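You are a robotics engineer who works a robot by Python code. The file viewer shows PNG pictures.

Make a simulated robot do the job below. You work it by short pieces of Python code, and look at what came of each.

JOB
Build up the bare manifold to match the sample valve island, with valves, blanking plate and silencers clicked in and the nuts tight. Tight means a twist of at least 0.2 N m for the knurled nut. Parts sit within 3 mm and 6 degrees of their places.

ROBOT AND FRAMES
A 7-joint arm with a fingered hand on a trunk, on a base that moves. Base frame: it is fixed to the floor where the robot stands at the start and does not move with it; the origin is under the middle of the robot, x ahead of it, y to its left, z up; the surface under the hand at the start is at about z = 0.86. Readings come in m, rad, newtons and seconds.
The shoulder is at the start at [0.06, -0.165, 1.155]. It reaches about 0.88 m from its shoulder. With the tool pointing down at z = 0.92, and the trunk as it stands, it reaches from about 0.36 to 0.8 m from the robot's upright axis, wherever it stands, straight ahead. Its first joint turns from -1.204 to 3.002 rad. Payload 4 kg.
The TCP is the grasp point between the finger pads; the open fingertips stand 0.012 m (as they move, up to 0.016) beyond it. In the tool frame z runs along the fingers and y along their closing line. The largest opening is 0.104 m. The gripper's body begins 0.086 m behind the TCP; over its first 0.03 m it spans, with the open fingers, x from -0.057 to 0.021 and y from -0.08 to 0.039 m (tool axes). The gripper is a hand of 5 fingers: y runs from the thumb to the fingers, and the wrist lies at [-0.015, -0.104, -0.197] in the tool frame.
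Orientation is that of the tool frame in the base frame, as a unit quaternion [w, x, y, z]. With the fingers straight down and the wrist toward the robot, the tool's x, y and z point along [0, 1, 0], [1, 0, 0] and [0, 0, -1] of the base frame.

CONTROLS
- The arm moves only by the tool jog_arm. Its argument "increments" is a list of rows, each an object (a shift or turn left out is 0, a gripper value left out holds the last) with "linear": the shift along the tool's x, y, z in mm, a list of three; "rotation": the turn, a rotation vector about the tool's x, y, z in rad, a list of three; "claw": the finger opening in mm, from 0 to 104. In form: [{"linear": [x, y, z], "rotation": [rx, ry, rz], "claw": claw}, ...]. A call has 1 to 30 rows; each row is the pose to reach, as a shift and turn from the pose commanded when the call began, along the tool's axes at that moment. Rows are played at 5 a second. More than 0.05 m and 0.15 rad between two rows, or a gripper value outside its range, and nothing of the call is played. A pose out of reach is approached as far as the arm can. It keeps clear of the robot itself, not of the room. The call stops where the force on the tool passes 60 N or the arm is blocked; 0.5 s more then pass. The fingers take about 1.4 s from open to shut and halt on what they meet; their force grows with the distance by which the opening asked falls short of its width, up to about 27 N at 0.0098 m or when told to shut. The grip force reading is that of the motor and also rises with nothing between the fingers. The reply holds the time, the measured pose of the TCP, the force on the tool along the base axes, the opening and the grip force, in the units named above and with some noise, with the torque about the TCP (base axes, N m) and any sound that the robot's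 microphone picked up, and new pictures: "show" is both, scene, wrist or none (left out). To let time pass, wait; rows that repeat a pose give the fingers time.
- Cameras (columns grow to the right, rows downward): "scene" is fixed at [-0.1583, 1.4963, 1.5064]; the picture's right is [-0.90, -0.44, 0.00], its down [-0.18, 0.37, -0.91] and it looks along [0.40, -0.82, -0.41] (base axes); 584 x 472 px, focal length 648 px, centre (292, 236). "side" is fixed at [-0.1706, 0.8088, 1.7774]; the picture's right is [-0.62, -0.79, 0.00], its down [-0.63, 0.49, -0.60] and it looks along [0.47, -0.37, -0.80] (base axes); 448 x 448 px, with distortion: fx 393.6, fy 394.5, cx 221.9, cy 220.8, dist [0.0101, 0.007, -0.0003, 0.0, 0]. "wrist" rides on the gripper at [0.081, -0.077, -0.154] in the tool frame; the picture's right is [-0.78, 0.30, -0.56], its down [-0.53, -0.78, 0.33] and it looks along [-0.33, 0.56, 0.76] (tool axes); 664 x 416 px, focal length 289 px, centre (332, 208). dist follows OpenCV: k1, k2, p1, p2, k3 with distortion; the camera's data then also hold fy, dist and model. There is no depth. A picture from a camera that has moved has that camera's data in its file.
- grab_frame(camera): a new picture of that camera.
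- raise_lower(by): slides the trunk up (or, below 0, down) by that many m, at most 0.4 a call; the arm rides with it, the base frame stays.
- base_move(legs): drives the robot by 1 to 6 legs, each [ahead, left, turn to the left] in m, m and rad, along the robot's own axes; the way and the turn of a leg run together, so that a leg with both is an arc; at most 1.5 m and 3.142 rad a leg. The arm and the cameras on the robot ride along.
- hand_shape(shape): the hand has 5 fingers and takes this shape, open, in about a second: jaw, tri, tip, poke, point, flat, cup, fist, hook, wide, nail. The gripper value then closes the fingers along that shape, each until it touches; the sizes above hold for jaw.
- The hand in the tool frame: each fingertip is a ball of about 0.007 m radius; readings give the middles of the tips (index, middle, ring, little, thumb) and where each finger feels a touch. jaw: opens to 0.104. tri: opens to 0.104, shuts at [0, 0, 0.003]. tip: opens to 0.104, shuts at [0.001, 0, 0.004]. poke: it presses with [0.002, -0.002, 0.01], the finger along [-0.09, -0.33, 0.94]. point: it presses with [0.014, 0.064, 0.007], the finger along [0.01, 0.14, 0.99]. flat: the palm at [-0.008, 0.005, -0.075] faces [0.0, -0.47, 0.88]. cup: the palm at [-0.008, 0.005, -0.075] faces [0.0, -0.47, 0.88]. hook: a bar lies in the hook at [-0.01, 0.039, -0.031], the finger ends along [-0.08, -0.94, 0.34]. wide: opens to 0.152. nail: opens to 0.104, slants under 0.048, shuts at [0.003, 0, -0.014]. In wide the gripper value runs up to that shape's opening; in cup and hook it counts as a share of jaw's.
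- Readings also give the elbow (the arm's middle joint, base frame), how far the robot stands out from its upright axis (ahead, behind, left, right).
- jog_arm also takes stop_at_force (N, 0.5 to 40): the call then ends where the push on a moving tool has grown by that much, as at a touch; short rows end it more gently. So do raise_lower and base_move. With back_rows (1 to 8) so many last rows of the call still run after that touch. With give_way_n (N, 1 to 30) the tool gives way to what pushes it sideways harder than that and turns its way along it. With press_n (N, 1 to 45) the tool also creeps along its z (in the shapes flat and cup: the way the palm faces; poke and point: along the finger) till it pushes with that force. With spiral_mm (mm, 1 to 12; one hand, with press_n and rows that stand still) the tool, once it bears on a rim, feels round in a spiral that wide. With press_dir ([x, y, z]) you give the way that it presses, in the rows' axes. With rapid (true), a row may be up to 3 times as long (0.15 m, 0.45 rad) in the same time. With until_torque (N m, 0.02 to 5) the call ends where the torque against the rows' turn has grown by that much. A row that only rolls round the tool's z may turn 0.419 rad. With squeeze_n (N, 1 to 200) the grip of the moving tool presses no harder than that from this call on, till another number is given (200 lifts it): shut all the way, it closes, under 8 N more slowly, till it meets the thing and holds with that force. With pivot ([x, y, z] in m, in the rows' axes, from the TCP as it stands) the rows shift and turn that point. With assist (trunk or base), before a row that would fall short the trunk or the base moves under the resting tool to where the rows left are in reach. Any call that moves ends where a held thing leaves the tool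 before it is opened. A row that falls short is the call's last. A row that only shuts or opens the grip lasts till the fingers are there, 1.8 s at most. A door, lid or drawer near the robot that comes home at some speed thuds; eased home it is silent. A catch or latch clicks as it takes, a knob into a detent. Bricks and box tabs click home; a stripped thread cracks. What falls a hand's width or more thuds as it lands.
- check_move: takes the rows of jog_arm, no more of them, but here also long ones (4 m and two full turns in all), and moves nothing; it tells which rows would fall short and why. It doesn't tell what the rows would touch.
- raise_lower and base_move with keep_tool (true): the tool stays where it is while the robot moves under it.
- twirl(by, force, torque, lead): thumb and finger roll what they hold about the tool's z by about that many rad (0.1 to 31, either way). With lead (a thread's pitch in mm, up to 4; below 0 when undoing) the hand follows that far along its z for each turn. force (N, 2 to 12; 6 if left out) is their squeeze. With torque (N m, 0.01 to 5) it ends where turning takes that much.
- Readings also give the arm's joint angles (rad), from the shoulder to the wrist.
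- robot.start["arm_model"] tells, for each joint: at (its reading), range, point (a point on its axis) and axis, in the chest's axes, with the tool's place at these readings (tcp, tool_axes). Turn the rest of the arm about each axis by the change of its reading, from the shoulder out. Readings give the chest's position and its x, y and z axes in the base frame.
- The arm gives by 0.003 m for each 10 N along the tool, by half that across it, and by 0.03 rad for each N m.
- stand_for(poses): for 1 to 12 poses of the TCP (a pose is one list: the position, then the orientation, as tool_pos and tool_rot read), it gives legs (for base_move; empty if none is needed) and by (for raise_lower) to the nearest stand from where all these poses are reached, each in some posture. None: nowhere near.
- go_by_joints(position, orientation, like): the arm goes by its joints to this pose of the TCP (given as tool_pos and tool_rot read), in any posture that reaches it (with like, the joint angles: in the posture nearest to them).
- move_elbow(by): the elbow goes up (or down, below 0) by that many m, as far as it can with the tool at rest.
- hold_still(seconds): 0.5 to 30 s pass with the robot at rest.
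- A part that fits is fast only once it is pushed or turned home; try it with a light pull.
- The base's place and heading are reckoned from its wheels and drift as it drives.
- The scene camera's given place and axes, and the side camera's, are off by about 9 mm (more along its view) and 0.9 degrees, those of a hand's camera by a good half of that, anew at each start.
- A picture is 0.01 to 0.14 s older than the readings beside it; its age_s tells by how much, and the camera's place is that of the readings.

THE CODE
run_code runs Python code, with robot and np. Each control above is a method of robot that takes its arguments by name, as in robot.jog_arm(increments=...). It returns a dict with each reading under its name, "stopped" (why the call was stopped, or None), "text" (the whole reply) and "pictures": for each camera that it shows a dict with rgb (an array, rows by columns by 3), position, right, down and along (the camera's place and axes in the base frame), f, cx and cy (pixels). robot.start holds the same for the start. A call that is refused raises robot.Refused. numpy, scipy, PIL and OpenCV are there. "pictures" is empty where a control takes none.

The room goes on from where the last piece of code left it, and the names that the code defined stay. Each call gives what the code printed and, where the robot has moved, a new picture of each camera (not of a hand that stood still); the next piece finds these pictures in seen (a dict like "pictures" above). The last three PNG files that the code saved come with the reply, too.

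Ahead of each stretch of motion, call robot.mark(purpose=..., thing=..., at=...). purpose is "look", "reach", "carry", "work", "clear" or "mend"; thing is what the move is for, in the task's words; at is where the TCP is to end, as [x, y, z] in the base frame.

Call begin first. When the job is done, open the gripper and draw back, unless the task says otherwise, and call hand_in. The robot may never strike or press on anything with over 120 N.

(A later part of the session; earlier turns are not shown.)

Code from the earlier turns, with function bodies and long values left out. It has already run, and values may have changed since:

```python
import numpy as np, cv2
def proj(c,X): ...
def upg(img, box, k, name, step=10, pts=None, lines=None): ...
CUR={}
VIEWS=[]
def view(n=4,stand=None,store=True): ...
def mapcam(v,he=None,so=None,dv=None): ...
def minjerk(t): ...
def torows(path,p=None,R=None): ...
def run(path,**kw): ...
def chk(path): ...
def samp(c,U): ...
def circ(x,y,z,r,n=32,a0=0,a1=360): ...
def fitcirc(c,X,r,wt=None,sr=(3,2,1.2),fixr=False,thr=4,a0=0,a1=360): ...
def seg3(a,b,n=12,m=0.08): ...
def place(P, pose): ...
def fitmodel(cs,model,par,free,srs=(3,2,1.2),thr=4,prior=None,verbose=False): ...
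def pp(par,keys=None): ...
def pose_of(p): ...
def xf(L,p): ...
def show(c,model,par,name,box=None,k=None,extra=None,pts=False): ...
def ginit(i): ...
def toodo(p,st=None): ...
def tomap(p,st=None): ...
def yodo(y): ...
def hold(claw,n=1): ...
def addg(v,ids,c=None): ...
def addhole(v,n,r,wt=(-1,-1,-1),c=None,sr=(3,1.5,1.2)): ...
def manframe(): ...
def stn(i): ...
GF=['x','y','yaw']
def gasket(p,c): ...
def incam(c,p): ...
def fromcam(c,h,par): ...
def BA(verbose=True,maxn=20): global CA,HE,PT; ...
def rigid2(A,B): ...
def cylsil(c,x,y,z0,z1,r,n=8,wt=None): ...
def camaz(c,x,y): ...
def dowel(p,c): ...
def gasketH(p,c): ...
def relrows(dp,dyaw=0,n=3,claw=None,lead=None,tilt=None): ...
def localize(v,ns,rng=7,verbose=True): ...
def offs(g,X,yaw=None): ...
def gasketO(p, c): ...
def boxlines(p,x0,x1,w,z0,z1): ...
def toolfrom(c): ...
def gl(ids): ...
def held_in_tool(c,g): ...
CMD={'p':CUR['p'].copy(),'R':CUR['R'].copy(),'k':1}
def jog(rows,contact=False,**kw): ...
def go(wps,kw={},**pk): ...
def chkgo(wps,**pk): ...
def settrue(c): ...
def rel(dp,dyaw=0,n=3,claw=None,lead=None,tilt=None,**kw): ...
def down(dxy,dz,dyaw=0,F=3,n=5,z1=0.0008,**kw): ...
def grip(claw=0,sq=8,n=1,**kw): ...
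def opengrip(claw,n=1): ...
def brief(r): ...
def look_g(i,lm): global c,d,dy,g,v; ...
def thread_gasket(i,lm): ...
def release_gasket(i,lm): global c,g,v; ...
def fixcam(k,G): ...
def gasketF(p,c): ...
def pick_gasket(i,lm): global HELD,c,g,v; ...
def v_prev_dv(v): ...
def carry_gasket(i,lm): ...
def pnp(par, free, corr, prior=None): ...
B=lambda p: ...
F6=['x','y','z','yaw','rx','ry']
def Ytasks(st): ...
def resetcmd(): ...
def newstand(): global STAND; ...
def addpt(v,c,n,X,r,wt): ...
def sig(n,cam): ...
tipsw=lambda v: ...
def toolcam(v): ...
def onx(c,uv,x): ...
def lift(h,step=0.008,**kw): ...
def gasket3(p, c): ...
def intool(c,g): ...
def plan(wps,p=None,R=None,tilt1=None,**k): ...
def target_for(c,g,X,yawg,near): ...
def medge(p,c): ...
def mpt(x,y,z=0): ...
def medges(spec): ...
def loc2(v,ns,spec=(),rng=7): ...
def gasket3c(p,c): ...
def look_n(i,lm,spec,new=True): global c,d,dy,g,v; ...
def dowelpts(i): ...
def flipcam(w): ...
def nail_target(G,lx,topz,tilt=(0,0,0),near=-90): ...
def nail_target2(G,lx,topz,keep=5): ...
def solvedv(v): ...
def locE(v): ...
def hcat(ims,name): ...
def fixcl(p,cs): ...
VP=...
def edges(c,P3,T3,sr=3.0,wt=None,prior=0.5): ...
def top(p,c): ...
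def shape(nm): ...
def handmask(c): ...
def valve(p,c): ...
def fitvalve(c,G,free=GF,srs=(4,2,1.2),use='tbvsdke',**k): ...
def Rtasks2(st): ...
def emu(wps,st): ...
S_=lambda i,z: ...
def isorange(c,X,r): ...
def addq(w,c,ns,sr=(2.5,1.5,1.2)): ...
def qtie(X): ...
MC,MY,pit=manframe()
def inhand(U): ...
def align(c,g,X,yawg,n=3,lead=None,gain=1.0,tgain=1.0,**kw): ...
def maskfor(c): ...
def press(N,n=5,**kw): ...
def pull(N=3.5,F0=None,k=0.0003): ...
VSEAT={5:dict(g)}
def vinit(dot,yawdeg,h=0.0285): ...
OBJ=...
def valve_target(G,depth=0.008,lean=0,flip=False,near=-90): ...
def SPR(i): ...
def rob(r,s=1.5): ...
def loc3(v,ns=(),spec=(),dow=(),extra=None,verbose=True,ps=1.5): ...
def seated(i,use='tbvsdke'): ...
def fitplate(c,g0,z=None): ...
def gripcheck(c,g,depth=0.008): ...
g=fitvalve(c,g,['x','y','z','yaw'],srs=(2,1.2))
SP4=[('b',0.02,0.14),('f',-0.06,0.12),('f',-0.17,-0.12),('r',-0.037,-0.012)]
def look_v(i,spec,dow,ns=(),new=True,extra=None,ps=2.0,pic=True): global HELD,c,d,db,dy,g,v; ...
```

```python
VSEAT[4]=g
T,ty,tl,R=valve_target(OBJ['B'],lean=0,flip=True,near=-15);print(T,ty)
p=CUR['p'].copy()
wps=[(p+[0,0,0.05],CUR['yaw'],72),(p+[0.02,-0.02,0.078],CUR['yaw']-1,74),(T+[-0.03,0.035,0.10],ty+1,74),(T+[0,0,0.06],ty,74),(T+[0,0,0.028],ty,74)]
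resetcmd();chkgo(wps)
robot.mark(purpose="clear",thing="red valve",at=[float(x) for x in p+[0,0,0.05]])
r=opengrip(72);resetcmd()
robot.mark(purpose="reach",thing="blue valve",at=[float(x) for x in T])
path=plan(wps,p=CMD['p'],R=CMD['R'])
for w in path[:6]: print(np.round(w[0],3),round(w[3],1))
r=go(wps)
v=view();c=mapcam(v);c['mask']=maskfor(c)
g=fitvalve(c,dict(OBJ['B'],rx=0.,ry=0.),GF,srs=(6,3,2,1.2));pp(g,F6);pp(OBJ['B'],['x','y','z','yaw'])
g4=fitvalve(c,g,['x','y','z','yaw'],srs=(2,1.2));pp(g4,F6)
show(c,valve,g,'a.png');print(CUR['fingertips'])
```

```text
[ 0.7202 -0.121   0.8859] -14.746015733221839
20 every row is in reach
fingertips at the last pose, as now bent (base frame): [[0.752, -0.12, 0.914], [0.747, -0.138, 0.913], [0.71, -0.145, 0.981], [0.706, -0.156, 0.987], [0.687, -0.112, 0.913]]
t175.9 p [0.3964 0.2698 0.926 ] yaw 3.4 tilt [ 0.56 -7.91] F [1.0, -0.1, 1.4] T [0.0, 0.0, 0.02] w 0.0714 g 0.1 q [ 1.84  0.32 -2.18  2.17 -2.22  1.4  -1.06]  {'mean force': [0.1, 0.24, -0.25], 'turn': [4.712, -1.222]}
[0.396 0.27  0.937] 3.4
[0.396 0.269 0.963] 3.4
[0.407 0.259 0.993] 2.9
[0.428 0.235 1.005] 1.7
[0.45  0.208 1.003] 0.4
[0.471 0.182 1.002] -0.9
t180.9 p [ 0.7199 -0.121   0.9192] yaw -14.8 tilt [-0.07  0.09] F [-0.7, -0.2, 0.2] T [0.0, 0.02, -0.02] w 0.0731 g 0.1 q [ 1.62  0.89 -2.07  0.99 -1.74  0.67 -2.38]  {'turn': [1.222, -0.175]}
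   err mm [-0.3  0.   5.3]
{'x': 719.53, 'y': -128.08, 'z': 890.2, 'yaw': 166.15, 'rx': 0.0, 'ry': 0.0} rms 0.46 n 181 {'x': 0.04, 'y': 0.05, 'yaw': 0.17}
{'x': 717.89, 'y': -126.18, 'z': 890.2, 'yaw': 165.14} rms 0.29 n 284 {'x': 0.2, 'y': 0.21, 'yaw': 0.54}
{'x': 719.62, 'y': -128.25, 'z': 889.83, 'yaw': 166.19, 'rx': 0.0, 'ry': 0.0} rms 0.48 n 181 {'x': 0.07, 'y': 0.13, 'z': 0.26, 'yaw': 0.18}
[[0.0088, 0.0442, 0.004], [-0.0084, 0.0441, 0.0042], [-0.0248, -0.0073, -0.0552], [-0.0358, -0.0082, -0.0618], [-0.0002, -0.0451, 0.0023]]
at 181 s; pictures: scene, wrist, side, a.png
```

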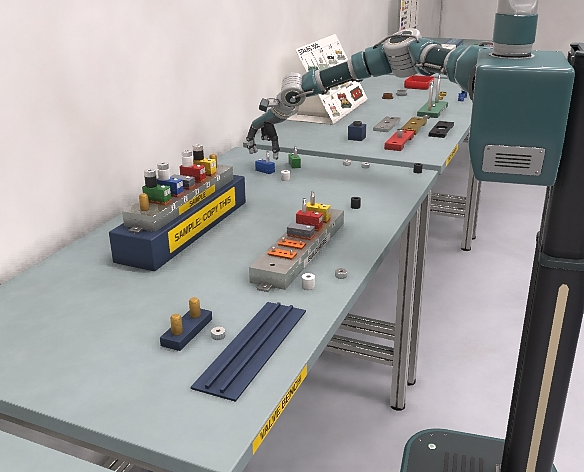

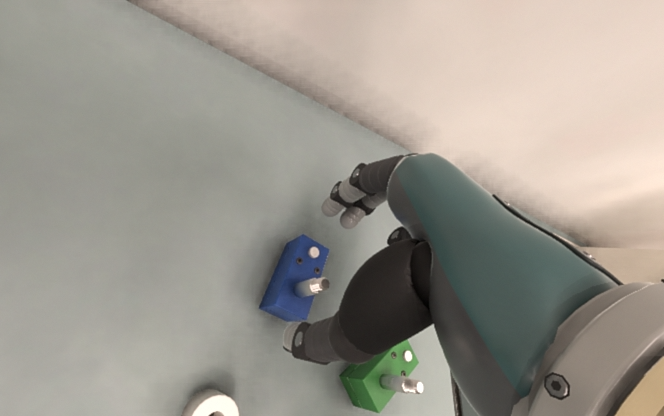

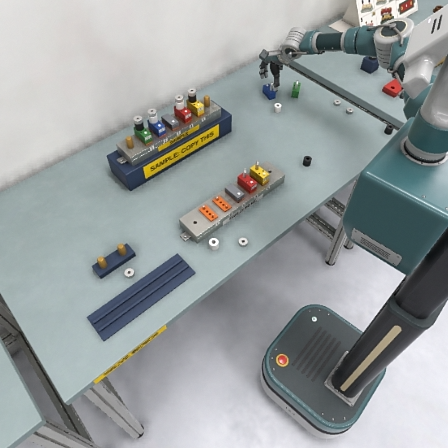

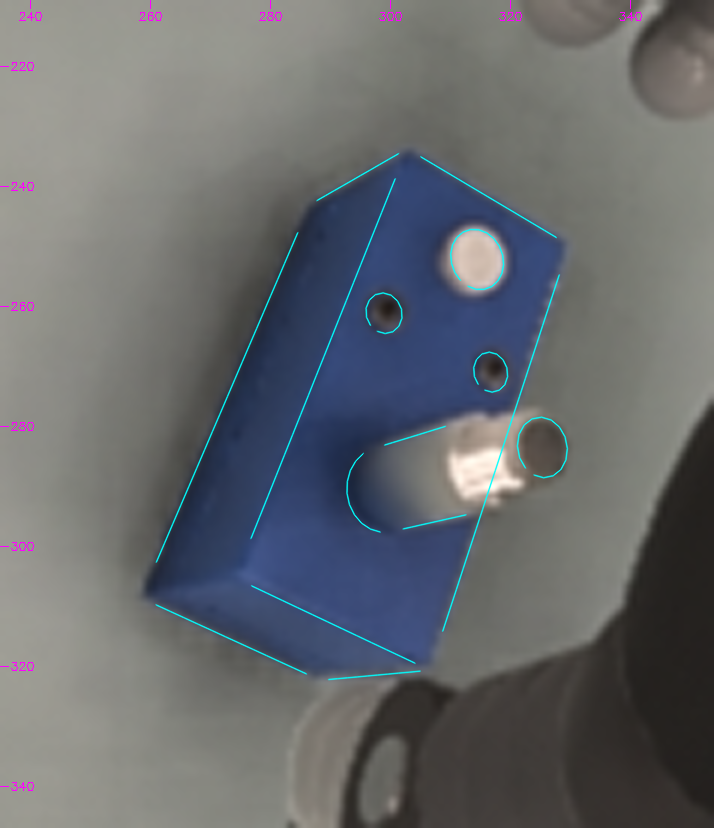

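```python
gG=fitvalve(c,dict(OBJ['G'],rx=0.,ry=0.),GF,srs=(6,3,2,1.2),use='tbvdke');pp(gG,F6);pp(OBJ['G'],GF);show(c,valve,gG,'b.png')
OBJ['B']=g;T,ty,tl,R=valve_target(g,lean=0,flip=True,near=-15)
r=rel(T-CUR['p'],ty-CUR['yaw'],n=5,lead=3,claw=68)
v=view();c=mapcam(v);c['mask']=maskfor(c)
g=fitvalve(c,dict(OBJ['B'],rx=0.,ry=0.),['x','y','z','yaw'],srs=(5,3,2,1.2));pp(g,F6)
gripcheck(c,g);show(c,valve,g,'a.png')
```

```text
{'x': 663.07, 'y': -214.54, 'z': 890.2, 'yaw': 128.6, 'rx': 0.0, 'ry': 0.0} rms 0.39 n 97 {'x': 0.07, 'y': 0.07, 'yaw': 0.28}
{'x': 661.14, 'y': -211.69, 'yaw': 128.26} rms 0.24 n 280 {'x': 0.22, 'y': 0.29, 'yaw': 0.32}
t182.4 p [ 0.7225 -0.1245  0.885 ] yaw -13.8 tilt [0.36 0.28] F [0.1, -0.2, 0.1] T [0.0, 0.02, -0.01] w 0.0689 g 0.1 q [ 1.54  0.86 -2.05  0.92 -1.71  0.6  -2.42]  {'turn': [1.047, -0.175]}
   asked [  2.   -1.9 -33.3] moved [  2.6  -3.5 -34.2]
{'x': 719.89, 'y': -127.82, 'z': 889.96, 'yaw': 166.03, 'rx': 0.0, 'ry': 0.0} rms 0.43 n 156 {'x': 0.09, 'y': 0.13, 'z': 0.22, 'yaw': 0.16}
   tips in part mm [[-43.5, -9.0, -7.9], [-42.4, 9.8, -8.3], [40.7, 1.0, -8.0]] axis 0.1
at 182 s; pictures: scene, wrist, side, b.png, a.png
```

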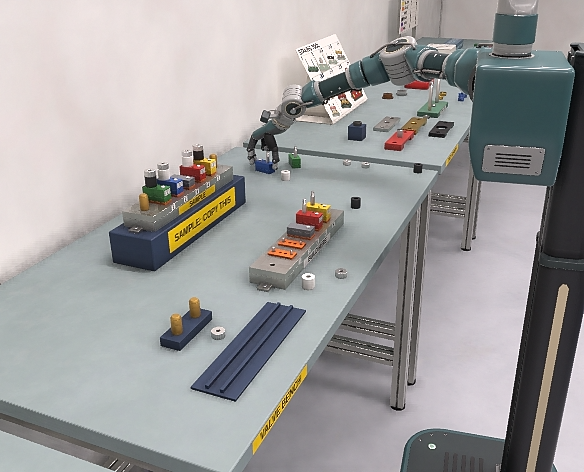

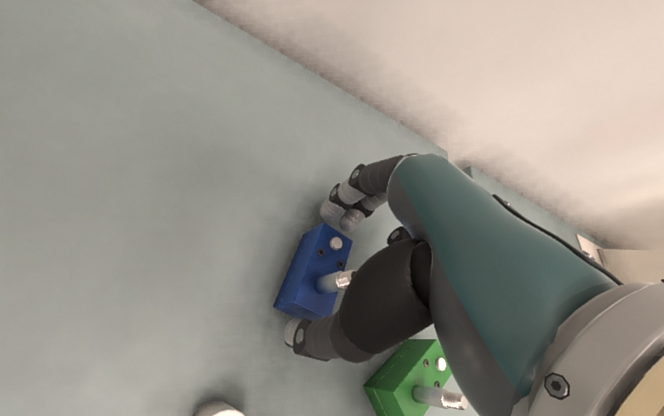

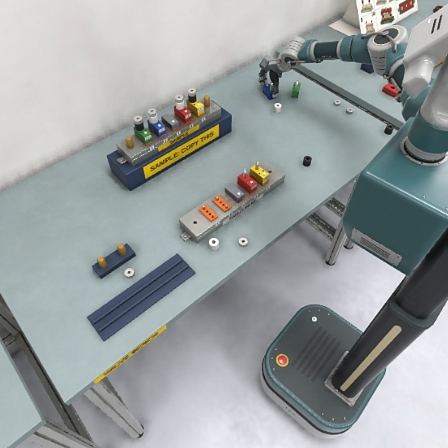

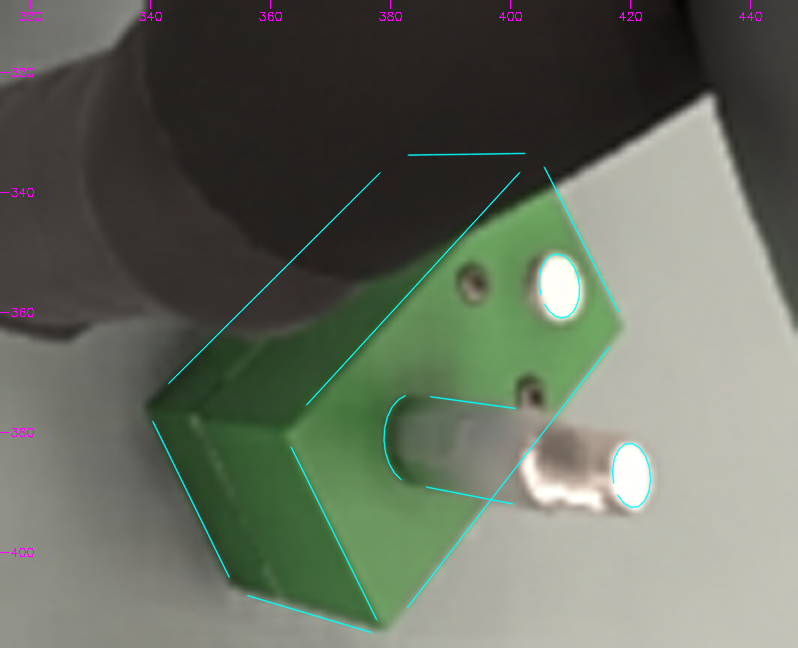

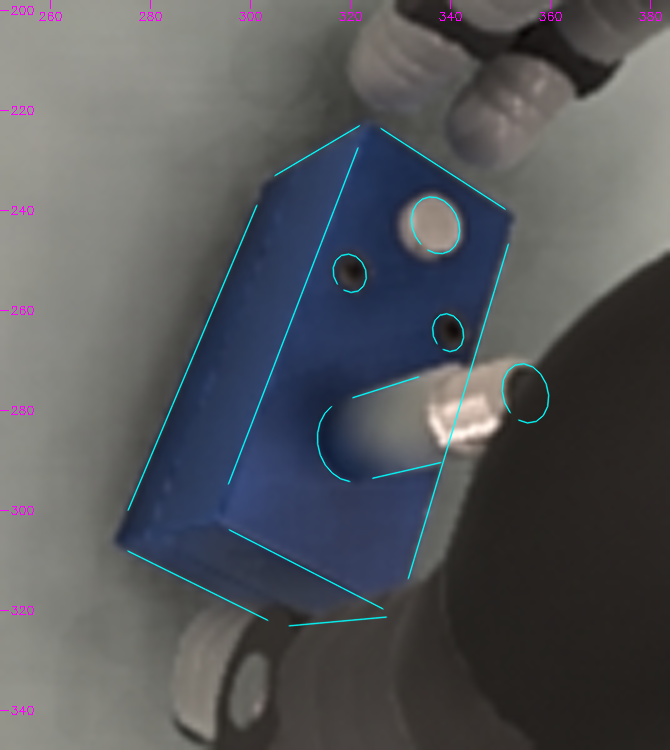

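```python
OBJ['G']=gG;OBJ['B']=g
r=grip(0,20,1)
v=view();c=mapcam(v);c['mask']=maskfor(c)
g=fitvalve(c,g,['x','y','z','yaw'],srs=(4,2,1.2));pp(g,F6);gripcheck(c,g);HELD=incam(c,g)
g6=fitvalve(c,g,F6,srs=(2,1.2));pp(g6,F6)
T,ty,tl=target_for(c,g,stn(2)+[0,0,0.052],MY,-178);print(T,ty,tl)
p=CUR['p'].copy();resetcmd()
wps=[(p+[0,0,0.04],CUR['yaw'],None),(p+[-0.04,0.025,0.10],CUR['yaw']-15,None),(np.array([0.52,0.07,1.005]),-90,None),(T+[0.008,-0.02,0.062],ty+6,None),(T+[0,0,0.025],ty,None),(T,ty,None)]
path=plan(wps,p=CMD['p'],R=CMD['R'],tilt1=tl,wmax=0.14,vmax=0.04)
for w in path: print(np.round(w[0],3),round(w[3],1))
chkgo(wps,tilt1=tl,wmax=0.14,vmax=0.04)
assert 0.044<CUR['width']<0.05
```

```text
t184.1 p [ 0.7225 -0.1247  0.885 ] yaw -13.8 tilt [0.36 0.28] F [0.4, 1.1, 0.0] T [0.02, 0.01, -0.02] w 0.048 g 20.3 q [ 1.54  0.86 -2.05  0.92 -1.71  0.6  -2.42]  {'mean force': [-0.1, -0.2, 0.15], 'touch': [[0.0097, 0.0255, 0.0035], [-0.0085, 0.0252, 0.0036], None, None, [-0.0001, -0.0298, 0.0026]], 'turn': [1.047, -0.175]}
   tips [[0.0093, 0.0292, 0.004], [-0.0088, 0.0294, 0.0037], [-0.0248, -0.0077, -0.0608], [-0.0362, -0.0072, -0.0671], [0.0003, -0.0358, 0.003]]
{'x': 720.98, 'y': -128.19, 'z': 890.03, 'yaw': 165.97, 'rx': 0.0, 'ry': 0.0} rms 0.36 n 160 {'x': 0.08, 'y': 0.12, 'z': 0.21, 'yaw': 0.14}
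   tips in part mm [[-30.0, -8.9, -8.6], [-30.2, 9.2, -8.5], [35.0, 0.3, -7.9]] axis 0.2
{'x': 721.01, 'y': -128.58, 'z': 889.7, 'yaw': 166.1, 'rx': -0.92, 'ry': -0.06} rms 0.42 n 159 {'x': 0.09, 'y': 0.15, 'z': 0.27, 'yaw': 0.16, 'rx': 0.17, 'ry': 0.2}
[0.3888 0.37   0.9439] -177.35498100811296 [-0.0083  0.0032  0.    ]
[ 0.722 -0.125  0.896] -13.8
[ 0.721 -0.124  0.923] -14.5
[ 0.702 -0.112  0.956] -21.5
[ 0.681 -0.097  0.982] -29.4
[ 0.66  -0.076  0.988] -37.3
[ 0.639 -0.054  0.99 ] -45.3
[ 0.618 -0.032  0.993] -53.2
[ 0.597 -0.01   0.996] -61.2
[0.575 0.012 0.998] -69.1
[0.554 0.034 1.001] -77.1
[0.533 0.056 1.003] -85.0
[0.516 0.08  1.005] -93.0
[0.503 0.108 1.005] -101.0
[0.491 0.135 1.005] -108.9
[0.479 0.162 1.005] -116.9
[0.467 0.19  1.005] -124.8
[0.455 0.217 1.005] -132.8
[0.443 0.245 1.006] -140.7
[0.431 0.272 1.006] -148.7
[0.419 0.299 1.006] -156.6
[0.407 0.327 1.006] -164.6
[0.395 0.354 0.996] -172.5
[0.389 0.368 0.969] -176.9
[0.389 0.37  0.95 ] -177.4
[0.389 0.37  0.944] -177.4
25 every row is in reach
fingertips at the last pose, as now bent (base frame): [[0.359, 0.361, 0.939], [0.358, 0.379, 0.939], [0.395, 0.397, 1.004], [0.394, 0.408, 1.01], [0.423, 0.373, 0.94]]
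at 184 s; pictures: scene, wrist, side
```

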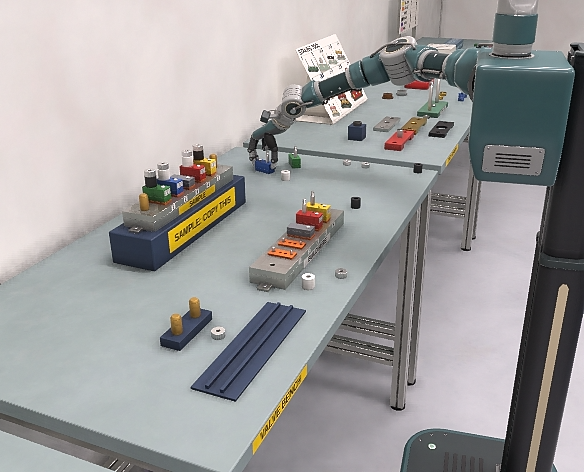

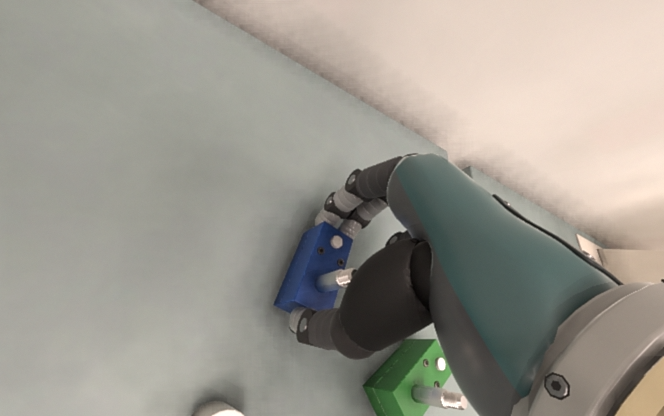

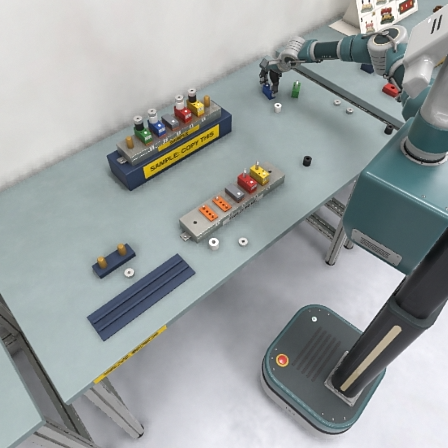

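```python
robot.mark(purpose="carry",thing="blue valve",at=[float(x) for x in T-[0,0,0.019]])
r=go(wps,tilt1=tl,wmax=0.14,vmax=0.04)
SP2=[('b',-0.12,0.015),('b',0.11,0.17),('f',-0.17,-0.15),('l',-0.0,0.038)]
def btn(ids):
    def ex(c):
        L=[]
        for i in ids:
            G=dict(VP,x=stn(i)[0],y=stn(i)[1],z=stn(i)[2]+(0.0335 if i!=3 else 0.0215),yaw=MY,_use='tsde' if i!=3 else 'td');L+=valve(G,c)
        return L
    return ex
v=view();c=mapcam(v)
upg(c['rgb'],(0,60,560,416),2,'b.png',lines=[proj(c,l[0]) for l in medges(SP2)+btn((3,4,5))(c)]+[proj(c,l[0]) for l in valve(fromcam(c,HELD,VP),c)],step=20)
```

```text
t189.6 p [0.3881 0.3719 0.9444] yaw -177.6 tilt [-0.47 -0.82] F [0.0, 0.7, -0.7] T [-0.02, 0.0, -0.01] w 0.0461 g 20.3 q [ 1.65  0.07 -1.97  1.21 -0.74  1.52  1.1 ]  {'touch': [[0.0085, 0.0261, 0.0037], [-0.0086, 0.026, 0.0043], None, None, [-0.0002, -0.0296, 0.0025]], 'turn': [1.745, -4.363]}
   err mm [-0.7  1.9  0.5]
at 190 s; pictures: scene, wrist, side, b.png
```

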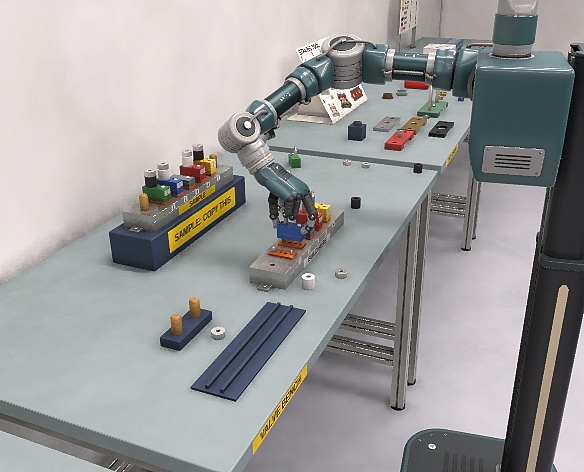

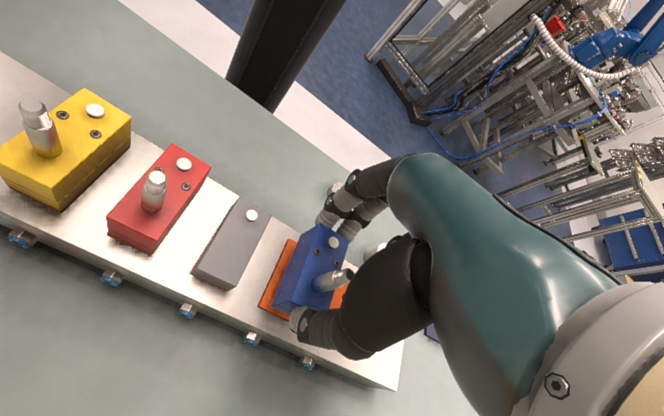

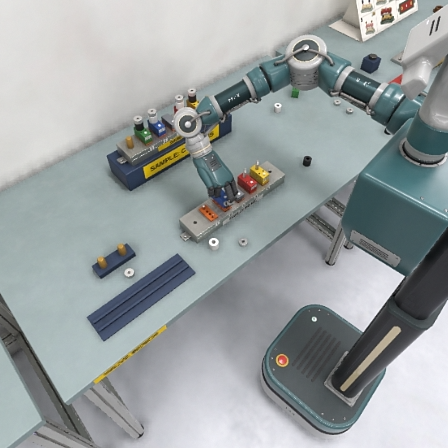

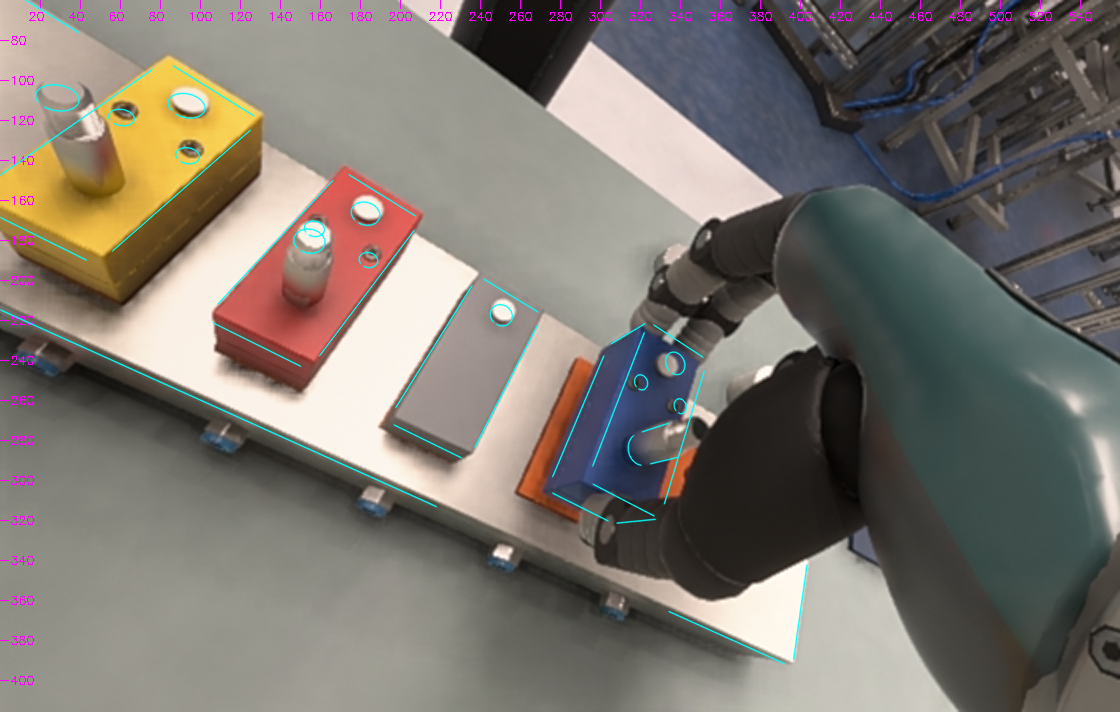

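```python
SP2=[('b',-0.12,0.04),('b',0.11,0.17),('f',-0.17,-0.145),('f',-0.095,-0.08),('f',-0.04,-0.028),('f',0.0,0.02),('l',-0.0,0.038)]
v['dv']=np.array([0.7,1.0,-1.0,-2.4,12,-0.3])/1000
look_v(2,SP2,(),new=False,extra=btn((3,4,5)),ps=3)
```

```text
loc [] pt rms 0.00 edges 465 med 0.40 dv [ 2.1  0.2 -0.8 -1.3 18.2 -1.1]
   off mm [ 0.23  2.74 50.98] yaw -0.20 tilt [-0.3  1.5] rms 0.00 n 0
   in-hand change [-2.26  1.39  3.91] [-0.84 -0.6  -0.2 ]
   off mm [-0.36  2.92 46.29] yaw -0.29 tilt [-0.4  0.5] rms 0.38 n 161
   holes off [[-0.59, 2.61, 17.62], [-0.6, 2.82, 17.96]]
at 190 s; pictures: a.png
```

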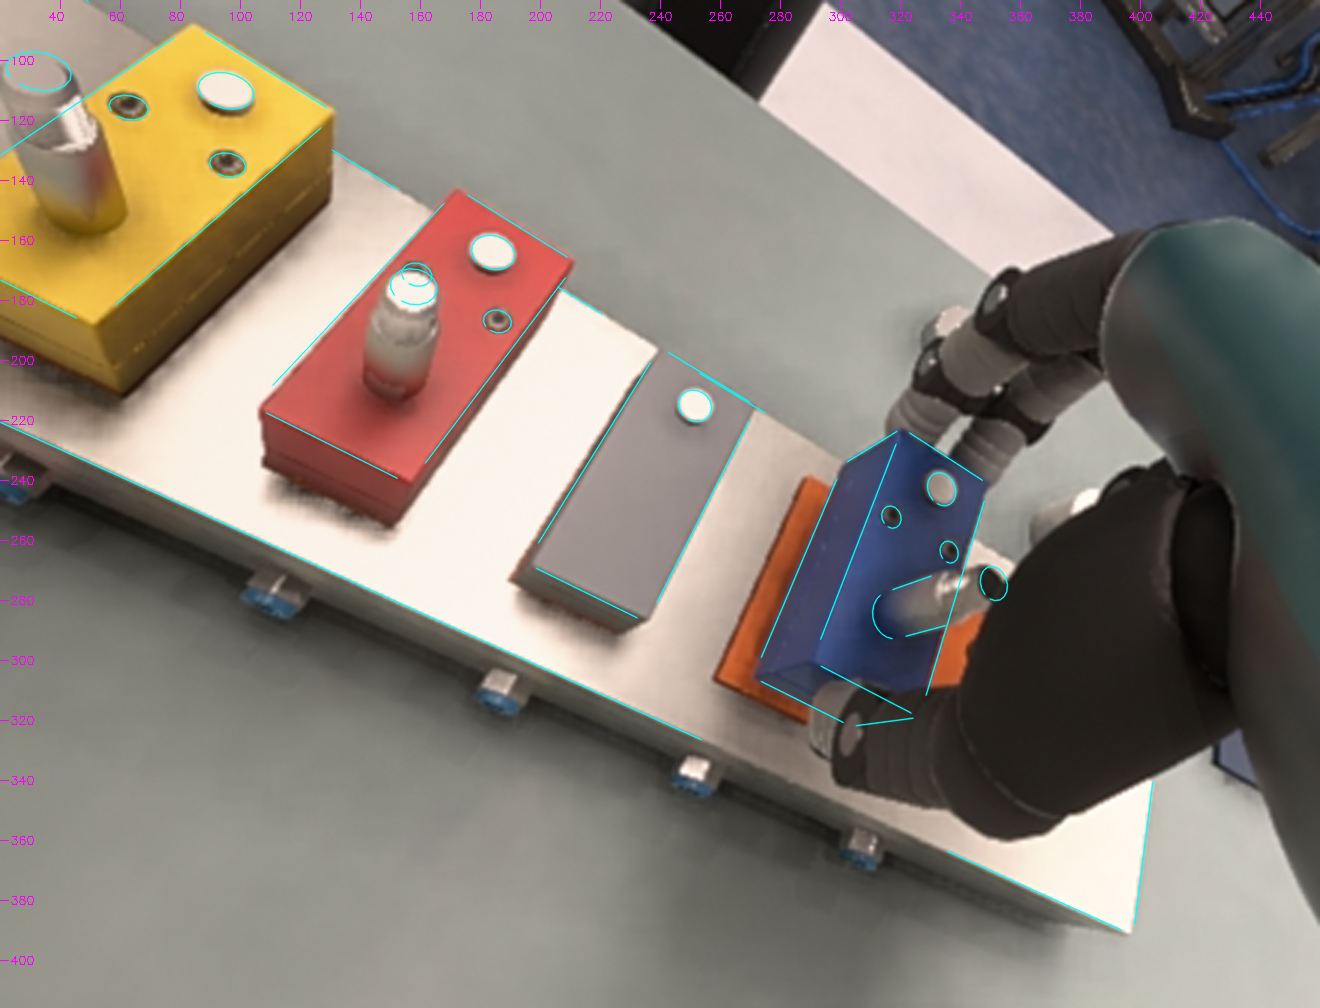

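```python
HELD=incam(c,g);gripcheck(c,g);dv0=v['dv'].copy()
r=rel([0.0006,-0.0024,-0.0015],0.2,n=3)
v=view();v['dv']=dv0.copy()
look_v(2,SP2,(),new=False,extra=btn((3,4,5)),ps=3)
```

```text
tips in part mm [[-29.6, -9.2, -3.4], [-29.9, 8.9, -3.2], [35.4, 0.1, -3.9]] axis 0.3
t191.1 p [0.3877 0.3683 0.9418] yaw -177.4 tilt [-0.23 -0.57] F [-0.4, -0.1, -0.7] T [0.01, -0.03, 0.01] w 0.0464 g 20.0 q [ 1.65  0.08 -1.98  1.22 -0.75  1.51  1.1 ]  {'touch': [[0.0087, 0.0265, 0.0044], [-0.0084, 0.0254, 0.0046], None, None, [0.0003, -0.0299, 0.0028]], 'turn': [1.745, -4.363]}
   asked [ 0.6 -2.4 -1.5] moved [-0.4 -3.6 -2.6]
   loc [] pt rms 0.00 edges 474 med 0.40 dv [ 1.   0.4 -0.7  0.5 17.6 -1.8]
   off mm [ 0.24  0.19 44.24] yaw -0.35 tilt [-0.2  0.1] rms 0.00 n 0
   in-hand change [ 0.09 -0.14 -0.58] [-0.18 -0.12 -0.05]
   off mm [ 0.45  0.   44.78] yaw -0.36 tilt [-0.2 -0.1] rms 0.47 n 162
   holes off [[0.52, -0.21, 16.32], [0.51, 0.05, 16.23]]
at 191 s; pictures: scene, wrist, side, a.png
```

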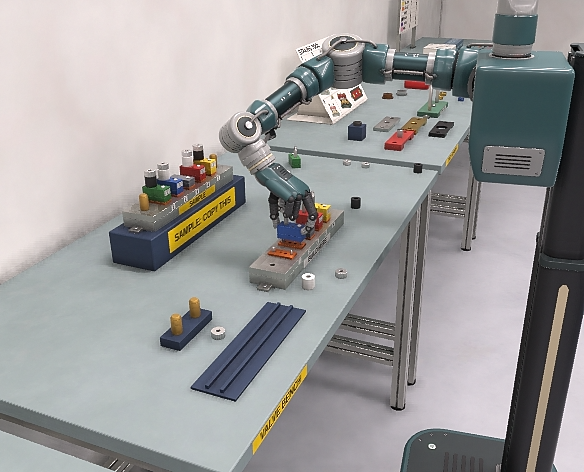

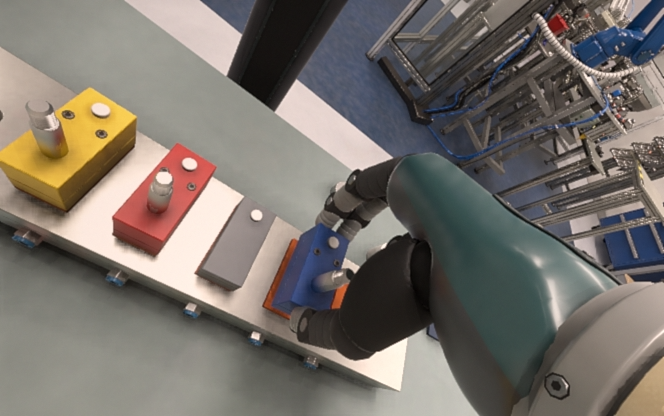

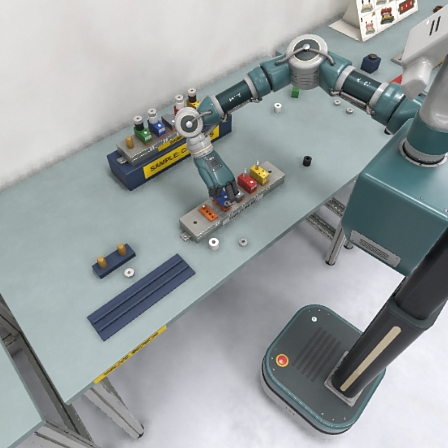

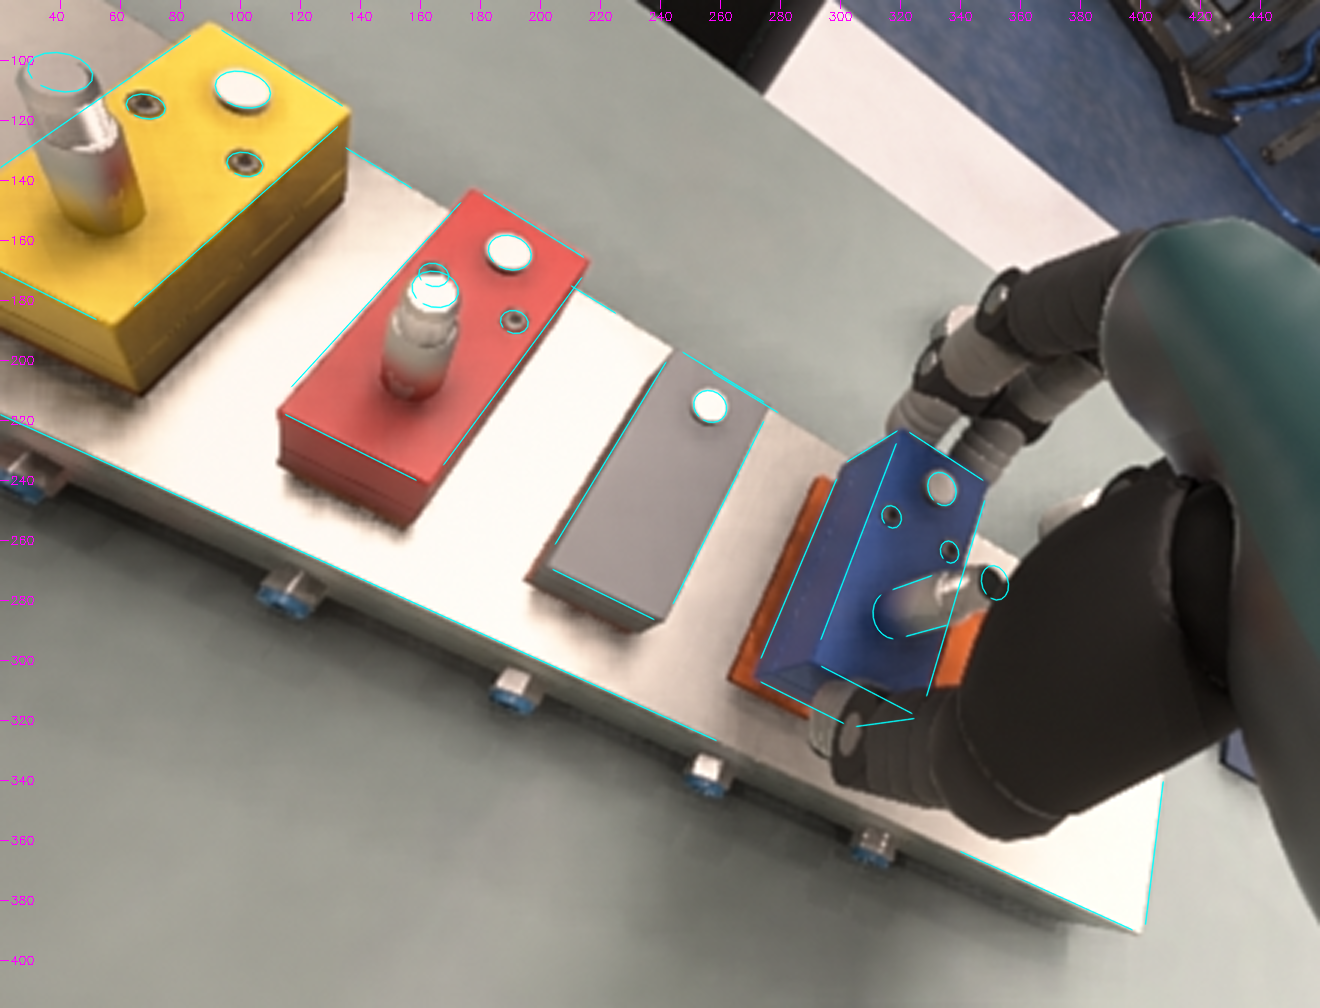

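```python
dv0=v['dv'].copy()
r=down([-0.0002,0.0],0.015,F=5)
v=view();v['dv']=dv0.copy()
look_v(2,SP2,(),new=False,extra=btn((3,4,5)),ps=3,pic=False)
```

```text
t193.2 p [0.3882 0.3693 0.9302] yaw -177.6 tilt [-0.47 -0.66] F [-1.2, 2.2, -1.5] T [0.0, 0.11, 0.0] w 0.0463 g 19.7 q [ 1.63  0.07 -1.98  1.21 -0.76  1.5   1.09] STOP:stopped in row 6: the force on the tool changed by as much as was asked; the commanded pose now lies on the row's line, as far along as the tool got {'touch': [[0.0085, 0.0256, 0.0033], [-0.0079, 0.0266, 0.004], None, None, [-0.0003, -0.0312, 0.003]], 'turn': [1.745, -4.538], 'heard': 'snap'}
   asked [ -0.2   0.  -15. ] moved [  0.5   1.  -11.6]
   loc [] pt rms 0.00 edges 470 med 0.44 dv [ 2.3  1.5 -0.3  2.7 18.1 -2.4]
   off mm [-0.29  0.86 32.31] yaw -0.35 tilt [-0.1  0.3] rms 0.00 n 0
   in-hand change [ 0.17 -0.07  0.04] [-0.14  0.18  0.3 ]
   off mm [-0.42  0.96 32.39] yaw -0.72 tilt [-0.1  0.3] rms 0.36 n 168
   holes off [[-0.58, 0.63, 3.77], [-0.6, 1.14, 4.01]]
at 193 s; pictures: scene, wrist, side
```

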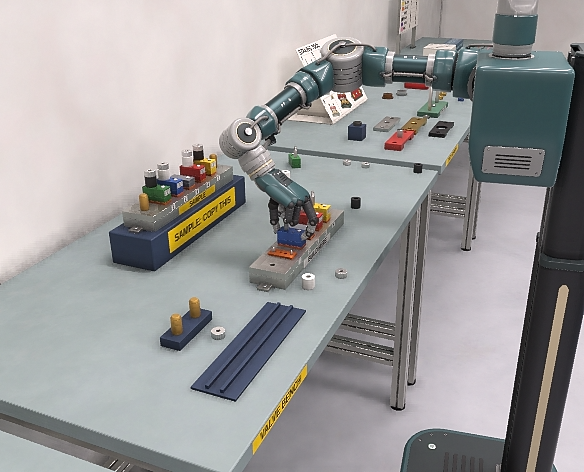

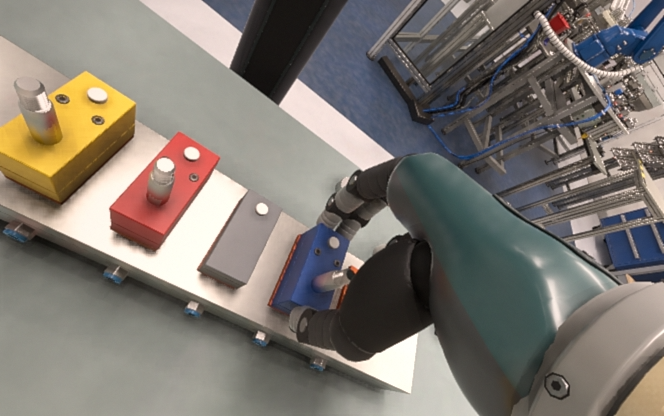

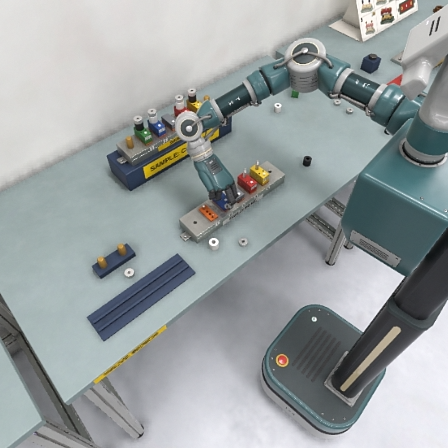

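```python
robot.mark(purpose="work",thing="blue valve",at=[0.388,0.369,0.929])
dv0=v['dv'].copy()
r=press(12,n=4)
r=pull(4,k=0.00054)
v=view();v['dv']=dv0.copy()
look_v(2,SP2,(),new=False,extra=btn((3,4,5)),ps=3,pic=False)
```

```text
t194.2 p [0.3885 0.3695 0.929 ] yaw -177.2 tilt [-0.56 -0.42] F [-1.6, 0.8, 12.5] T [0.01, 0.02, -0.09] w 0.0466 g 19.2 q [ 1.62  0.07 -1.98  1.2  -0.76  1.5   1.08]  {'mean force': [-0.76, 1.52, 9.28], 'touch': [[0.0078, 0.0265, 0.0041], [-0.0084, 0.027, 0.003], None, None, [0.0005, -0.0306, 0.0036]], 'turn': [1.745, -4.712]}
    ['mean force: [-0.76, 1.52, 9.28]', 'fingertips: [[0.0084, 0.0296, 0.0044], [-0.0073, 0.0299, 0.0033], [-0.0257, -0.004, -0.0656], [-0.037, -0.005, -0.071], [0.0003, -0.0358, 0.003]]']
t195.1 p [0.3883 0.3694 0.9298] yaw -177.2 tilt [-0.55 -0.58] F [-1.2, 1.9, -5.5] T [0.03, 0.03, -0.07] w 0.0465 g 19.7 q [ 1.63  0.08 -1.98  1.21 -0.76  1.5   1.09]  {'mean force': [-1.28, 1.63, -4.66], 'touch': [[0.0083, 0.026, 0.0052], [-0.0088, 0.0259, 0.0043], None, None, [0.0005, -0.0294, 0.0037]], 'turn': [1.745, -4.712]}
   pull: rose 0.8 mm, Fz -4.7
   loc [] pt rms 0.00 edges 464 med 0.41 dv [ 0.6  1.8 -0.3  5.2 21.7 -1. ]
   off mm [-0.36  0.45 32.46] yaw -0.16 tilt [-0.   0.4] rms 0.00 n 0
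   in-hand change [ 0.45 -0.92 -6.03] [-2.4  -4.32  2.72]
   off mm [ 2.4  -1.53 37.55] yaw -1.97 tilt [-4.2 -3. ] rms 0.48 n 161
   holes off [[3.87, -4.29, 10.25], [3.89, -2.95, 8.14]]
at 195 s; pictures: scene, wrist, side
```

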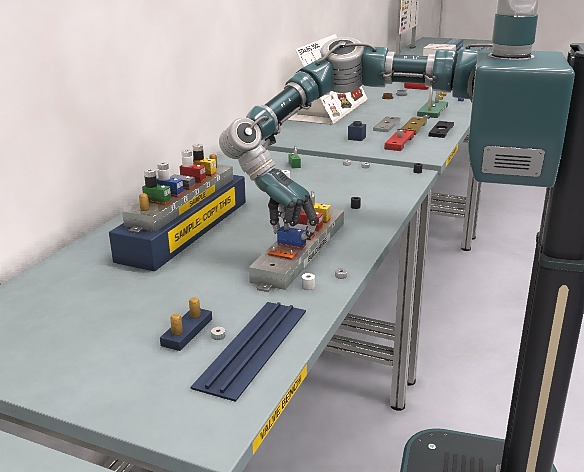

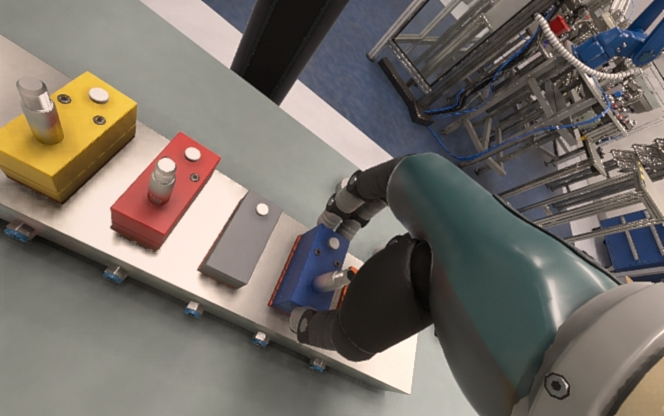

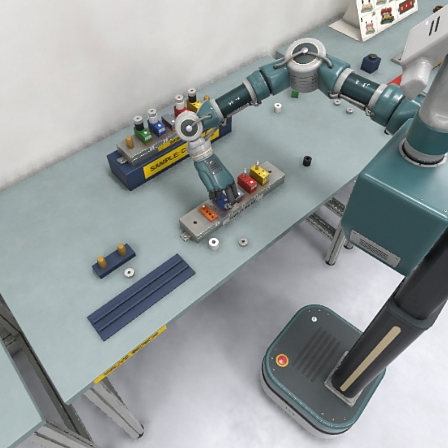

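```python
a=upg(VIEWS[-2]['rgb'],(250,205,380,335),6,None,step=20);b=upg(VIEWS[-1]['rgb'],(250,205,380,335),6,None,step=20);hcat([a,b],'a.png')
```

```text
at 195 s; pictures: a.png
```

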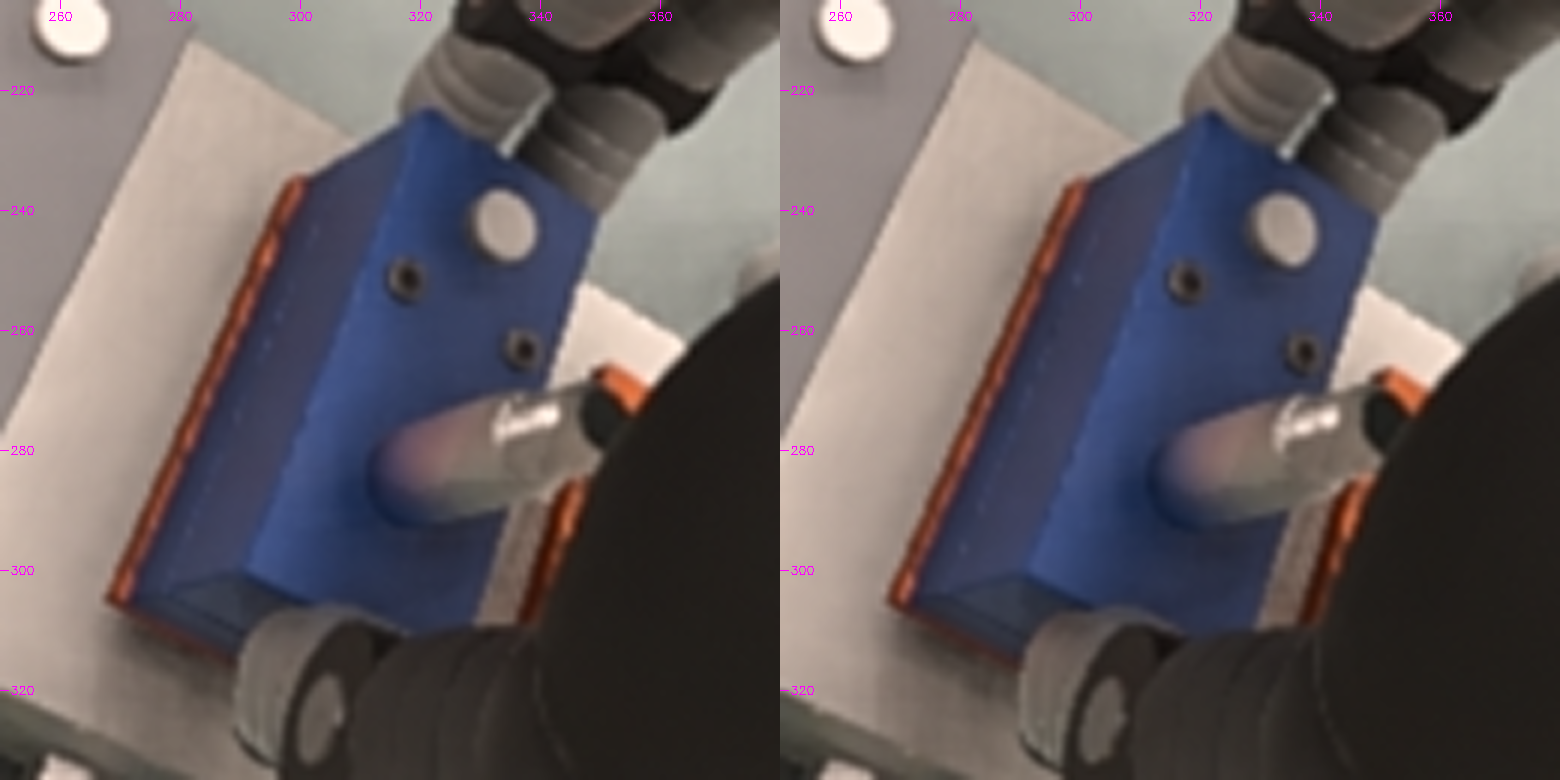

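```python
T,ty,tl,R=valve_target(OBJ['G'],depth=0.010,lean=0,flip=True,near=-50);print(T,ty)
p=CUR['p'].copy()
wps=[(p+[0,0,0.045],CUR['yaw'],72),(p+[0.015,-0.025,0.072],CUR['yaw']+8,74),(np.array([0.52,0.07,1.0]),-105,74),(T+[-0.015,0.03,0.09],ty-4,74),(T+[0,0,0.06],ty,74),(T+[0,0,0.026],ty,74)]
resetcmd();chkgo(wps,wmax=0.14,vmax=0.04)
robot.mark(purpose="clear",thing="blue valve",at=[float(x) for x in p+[0,0,0.05]])
r=opengrip(72);resetcmd()
robot.mark(purpose="reach",thing="green valve",at=[float(x) for x in T])
path=plan(wps,p=CMD['p'],R=CMD['R'],wmax=0.14,vmax=0.04)
for w in path[:6]+path[-5:]: print(np.round(w[0],3),round(w[3],1))
r=go(wps,wmax=0.14,vmax=0.04)
v=view();c=mapcam(v);c['mask']=maskfor(c)
g=fitvalve(c,dict(OBJ['G'],rx=0.,ry=0.),GF,srs=(6,3,2,1.2));pp(g,F6);pp(OBJ['G'],['x','y','z','yaw'])
g4=fitvalve(c,g,['x','y','z','yaw'],srs=(2,1.2));pp(g4,F6)
show(c,valve,g,'a.png');print(CUR['fingertips'])
```

```text
[ 0.6654 -0.2101  0.8839] -51.281244089471784
22 every row is in reach
fingertips at the last pose, as now bent (base frame): [[0.692, -0.229, 0.91], [0.679, -0.239, 0.91], [0.644, -0.223, 0.979], [0.634, -0.23, 0.985], [0.645, -0.184, 0.911]]
t197.4 p [0.3881 0.3697 0.9296] yaw -177.3 tilt [-0.64 -0.5 ] F [1.0, -0.4, 0.8] T [-0.03, 0.01, -0.02] w 0.0735 g 0.1 q [ 1.63  0.07 -1.98  1.2  -0.76  1.5   1.08]  {'mean force': [-0.08, 0.08, -0.08], 'turn': [1.745, -4.538]}
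[0.388 0.37  0.941] -177.3
[0.389 0.368 0.967] -176.8
[0.401 0.348 0.996] -170.5
[0.415 0.316 1.002] -162.6
[0.43  0.282 1.001] -154.7
[0.444 0.249 1.001] -146.9
[ 0.641 -0.162  0.976] -58.8
[ 0.657 -0.194  0.96 ] -53.5
[ 0.665 -0.209  0.935] -51.4
[ 0.665 -0.21   0.916] -51.3
[ 0.665 -0.21   0.91 ] -51.3
t202.9 p [ 0.6675 -0.2098  0.9149] yaw -51.3 tilt [ 0.15 -0.07] F [-0.3, 0.3, 0.7] T [0.02, 0.0, -0.02] w 0.075 g 0.0 q [ 1.66  0.99 -2.11  1.09 -2.    0.98 -1.69]  {'turn': [0.873, -0.698]}
   err mm [2.1 0.3 5. ]
{'x': 663.41, 'y': -214.34, 'z': 890.2, 'yaw': 127.95, 'rx': 0.0, 'ry': 0.0} rms 0.46 n 178 {'x': 0.04, 'y': 0.04, 'yaw': 0.15}
{'x': 663.07, 'y': -214.54, 'z': 890.2, 'yaw': 128.6} rms 0.39 n 97 {'x': 0.07, 'y': 0.07, 'yaw': 0.28}
{'x': 663.4, 'y': -214.35, 'z': 890.18, 'yaw': 127.95, 'rx': 0.0, 'ry': 0.0} rms 0.47 n 178 {'x': 0.05, 'y': 0.17, 'z': 0.29, 'yaw': 0.15}
[[0.0098, 0.0438, 0.0043], [-0.009, 0.0445, 0.0039], [-0.0253, -0.0072, -0.0551], [-0.0356, -0.0093, -0.0606], [0.0001, -0.0452, 0.0028]]
at 203 s; pictures: scene, wrist, side, a.png
```

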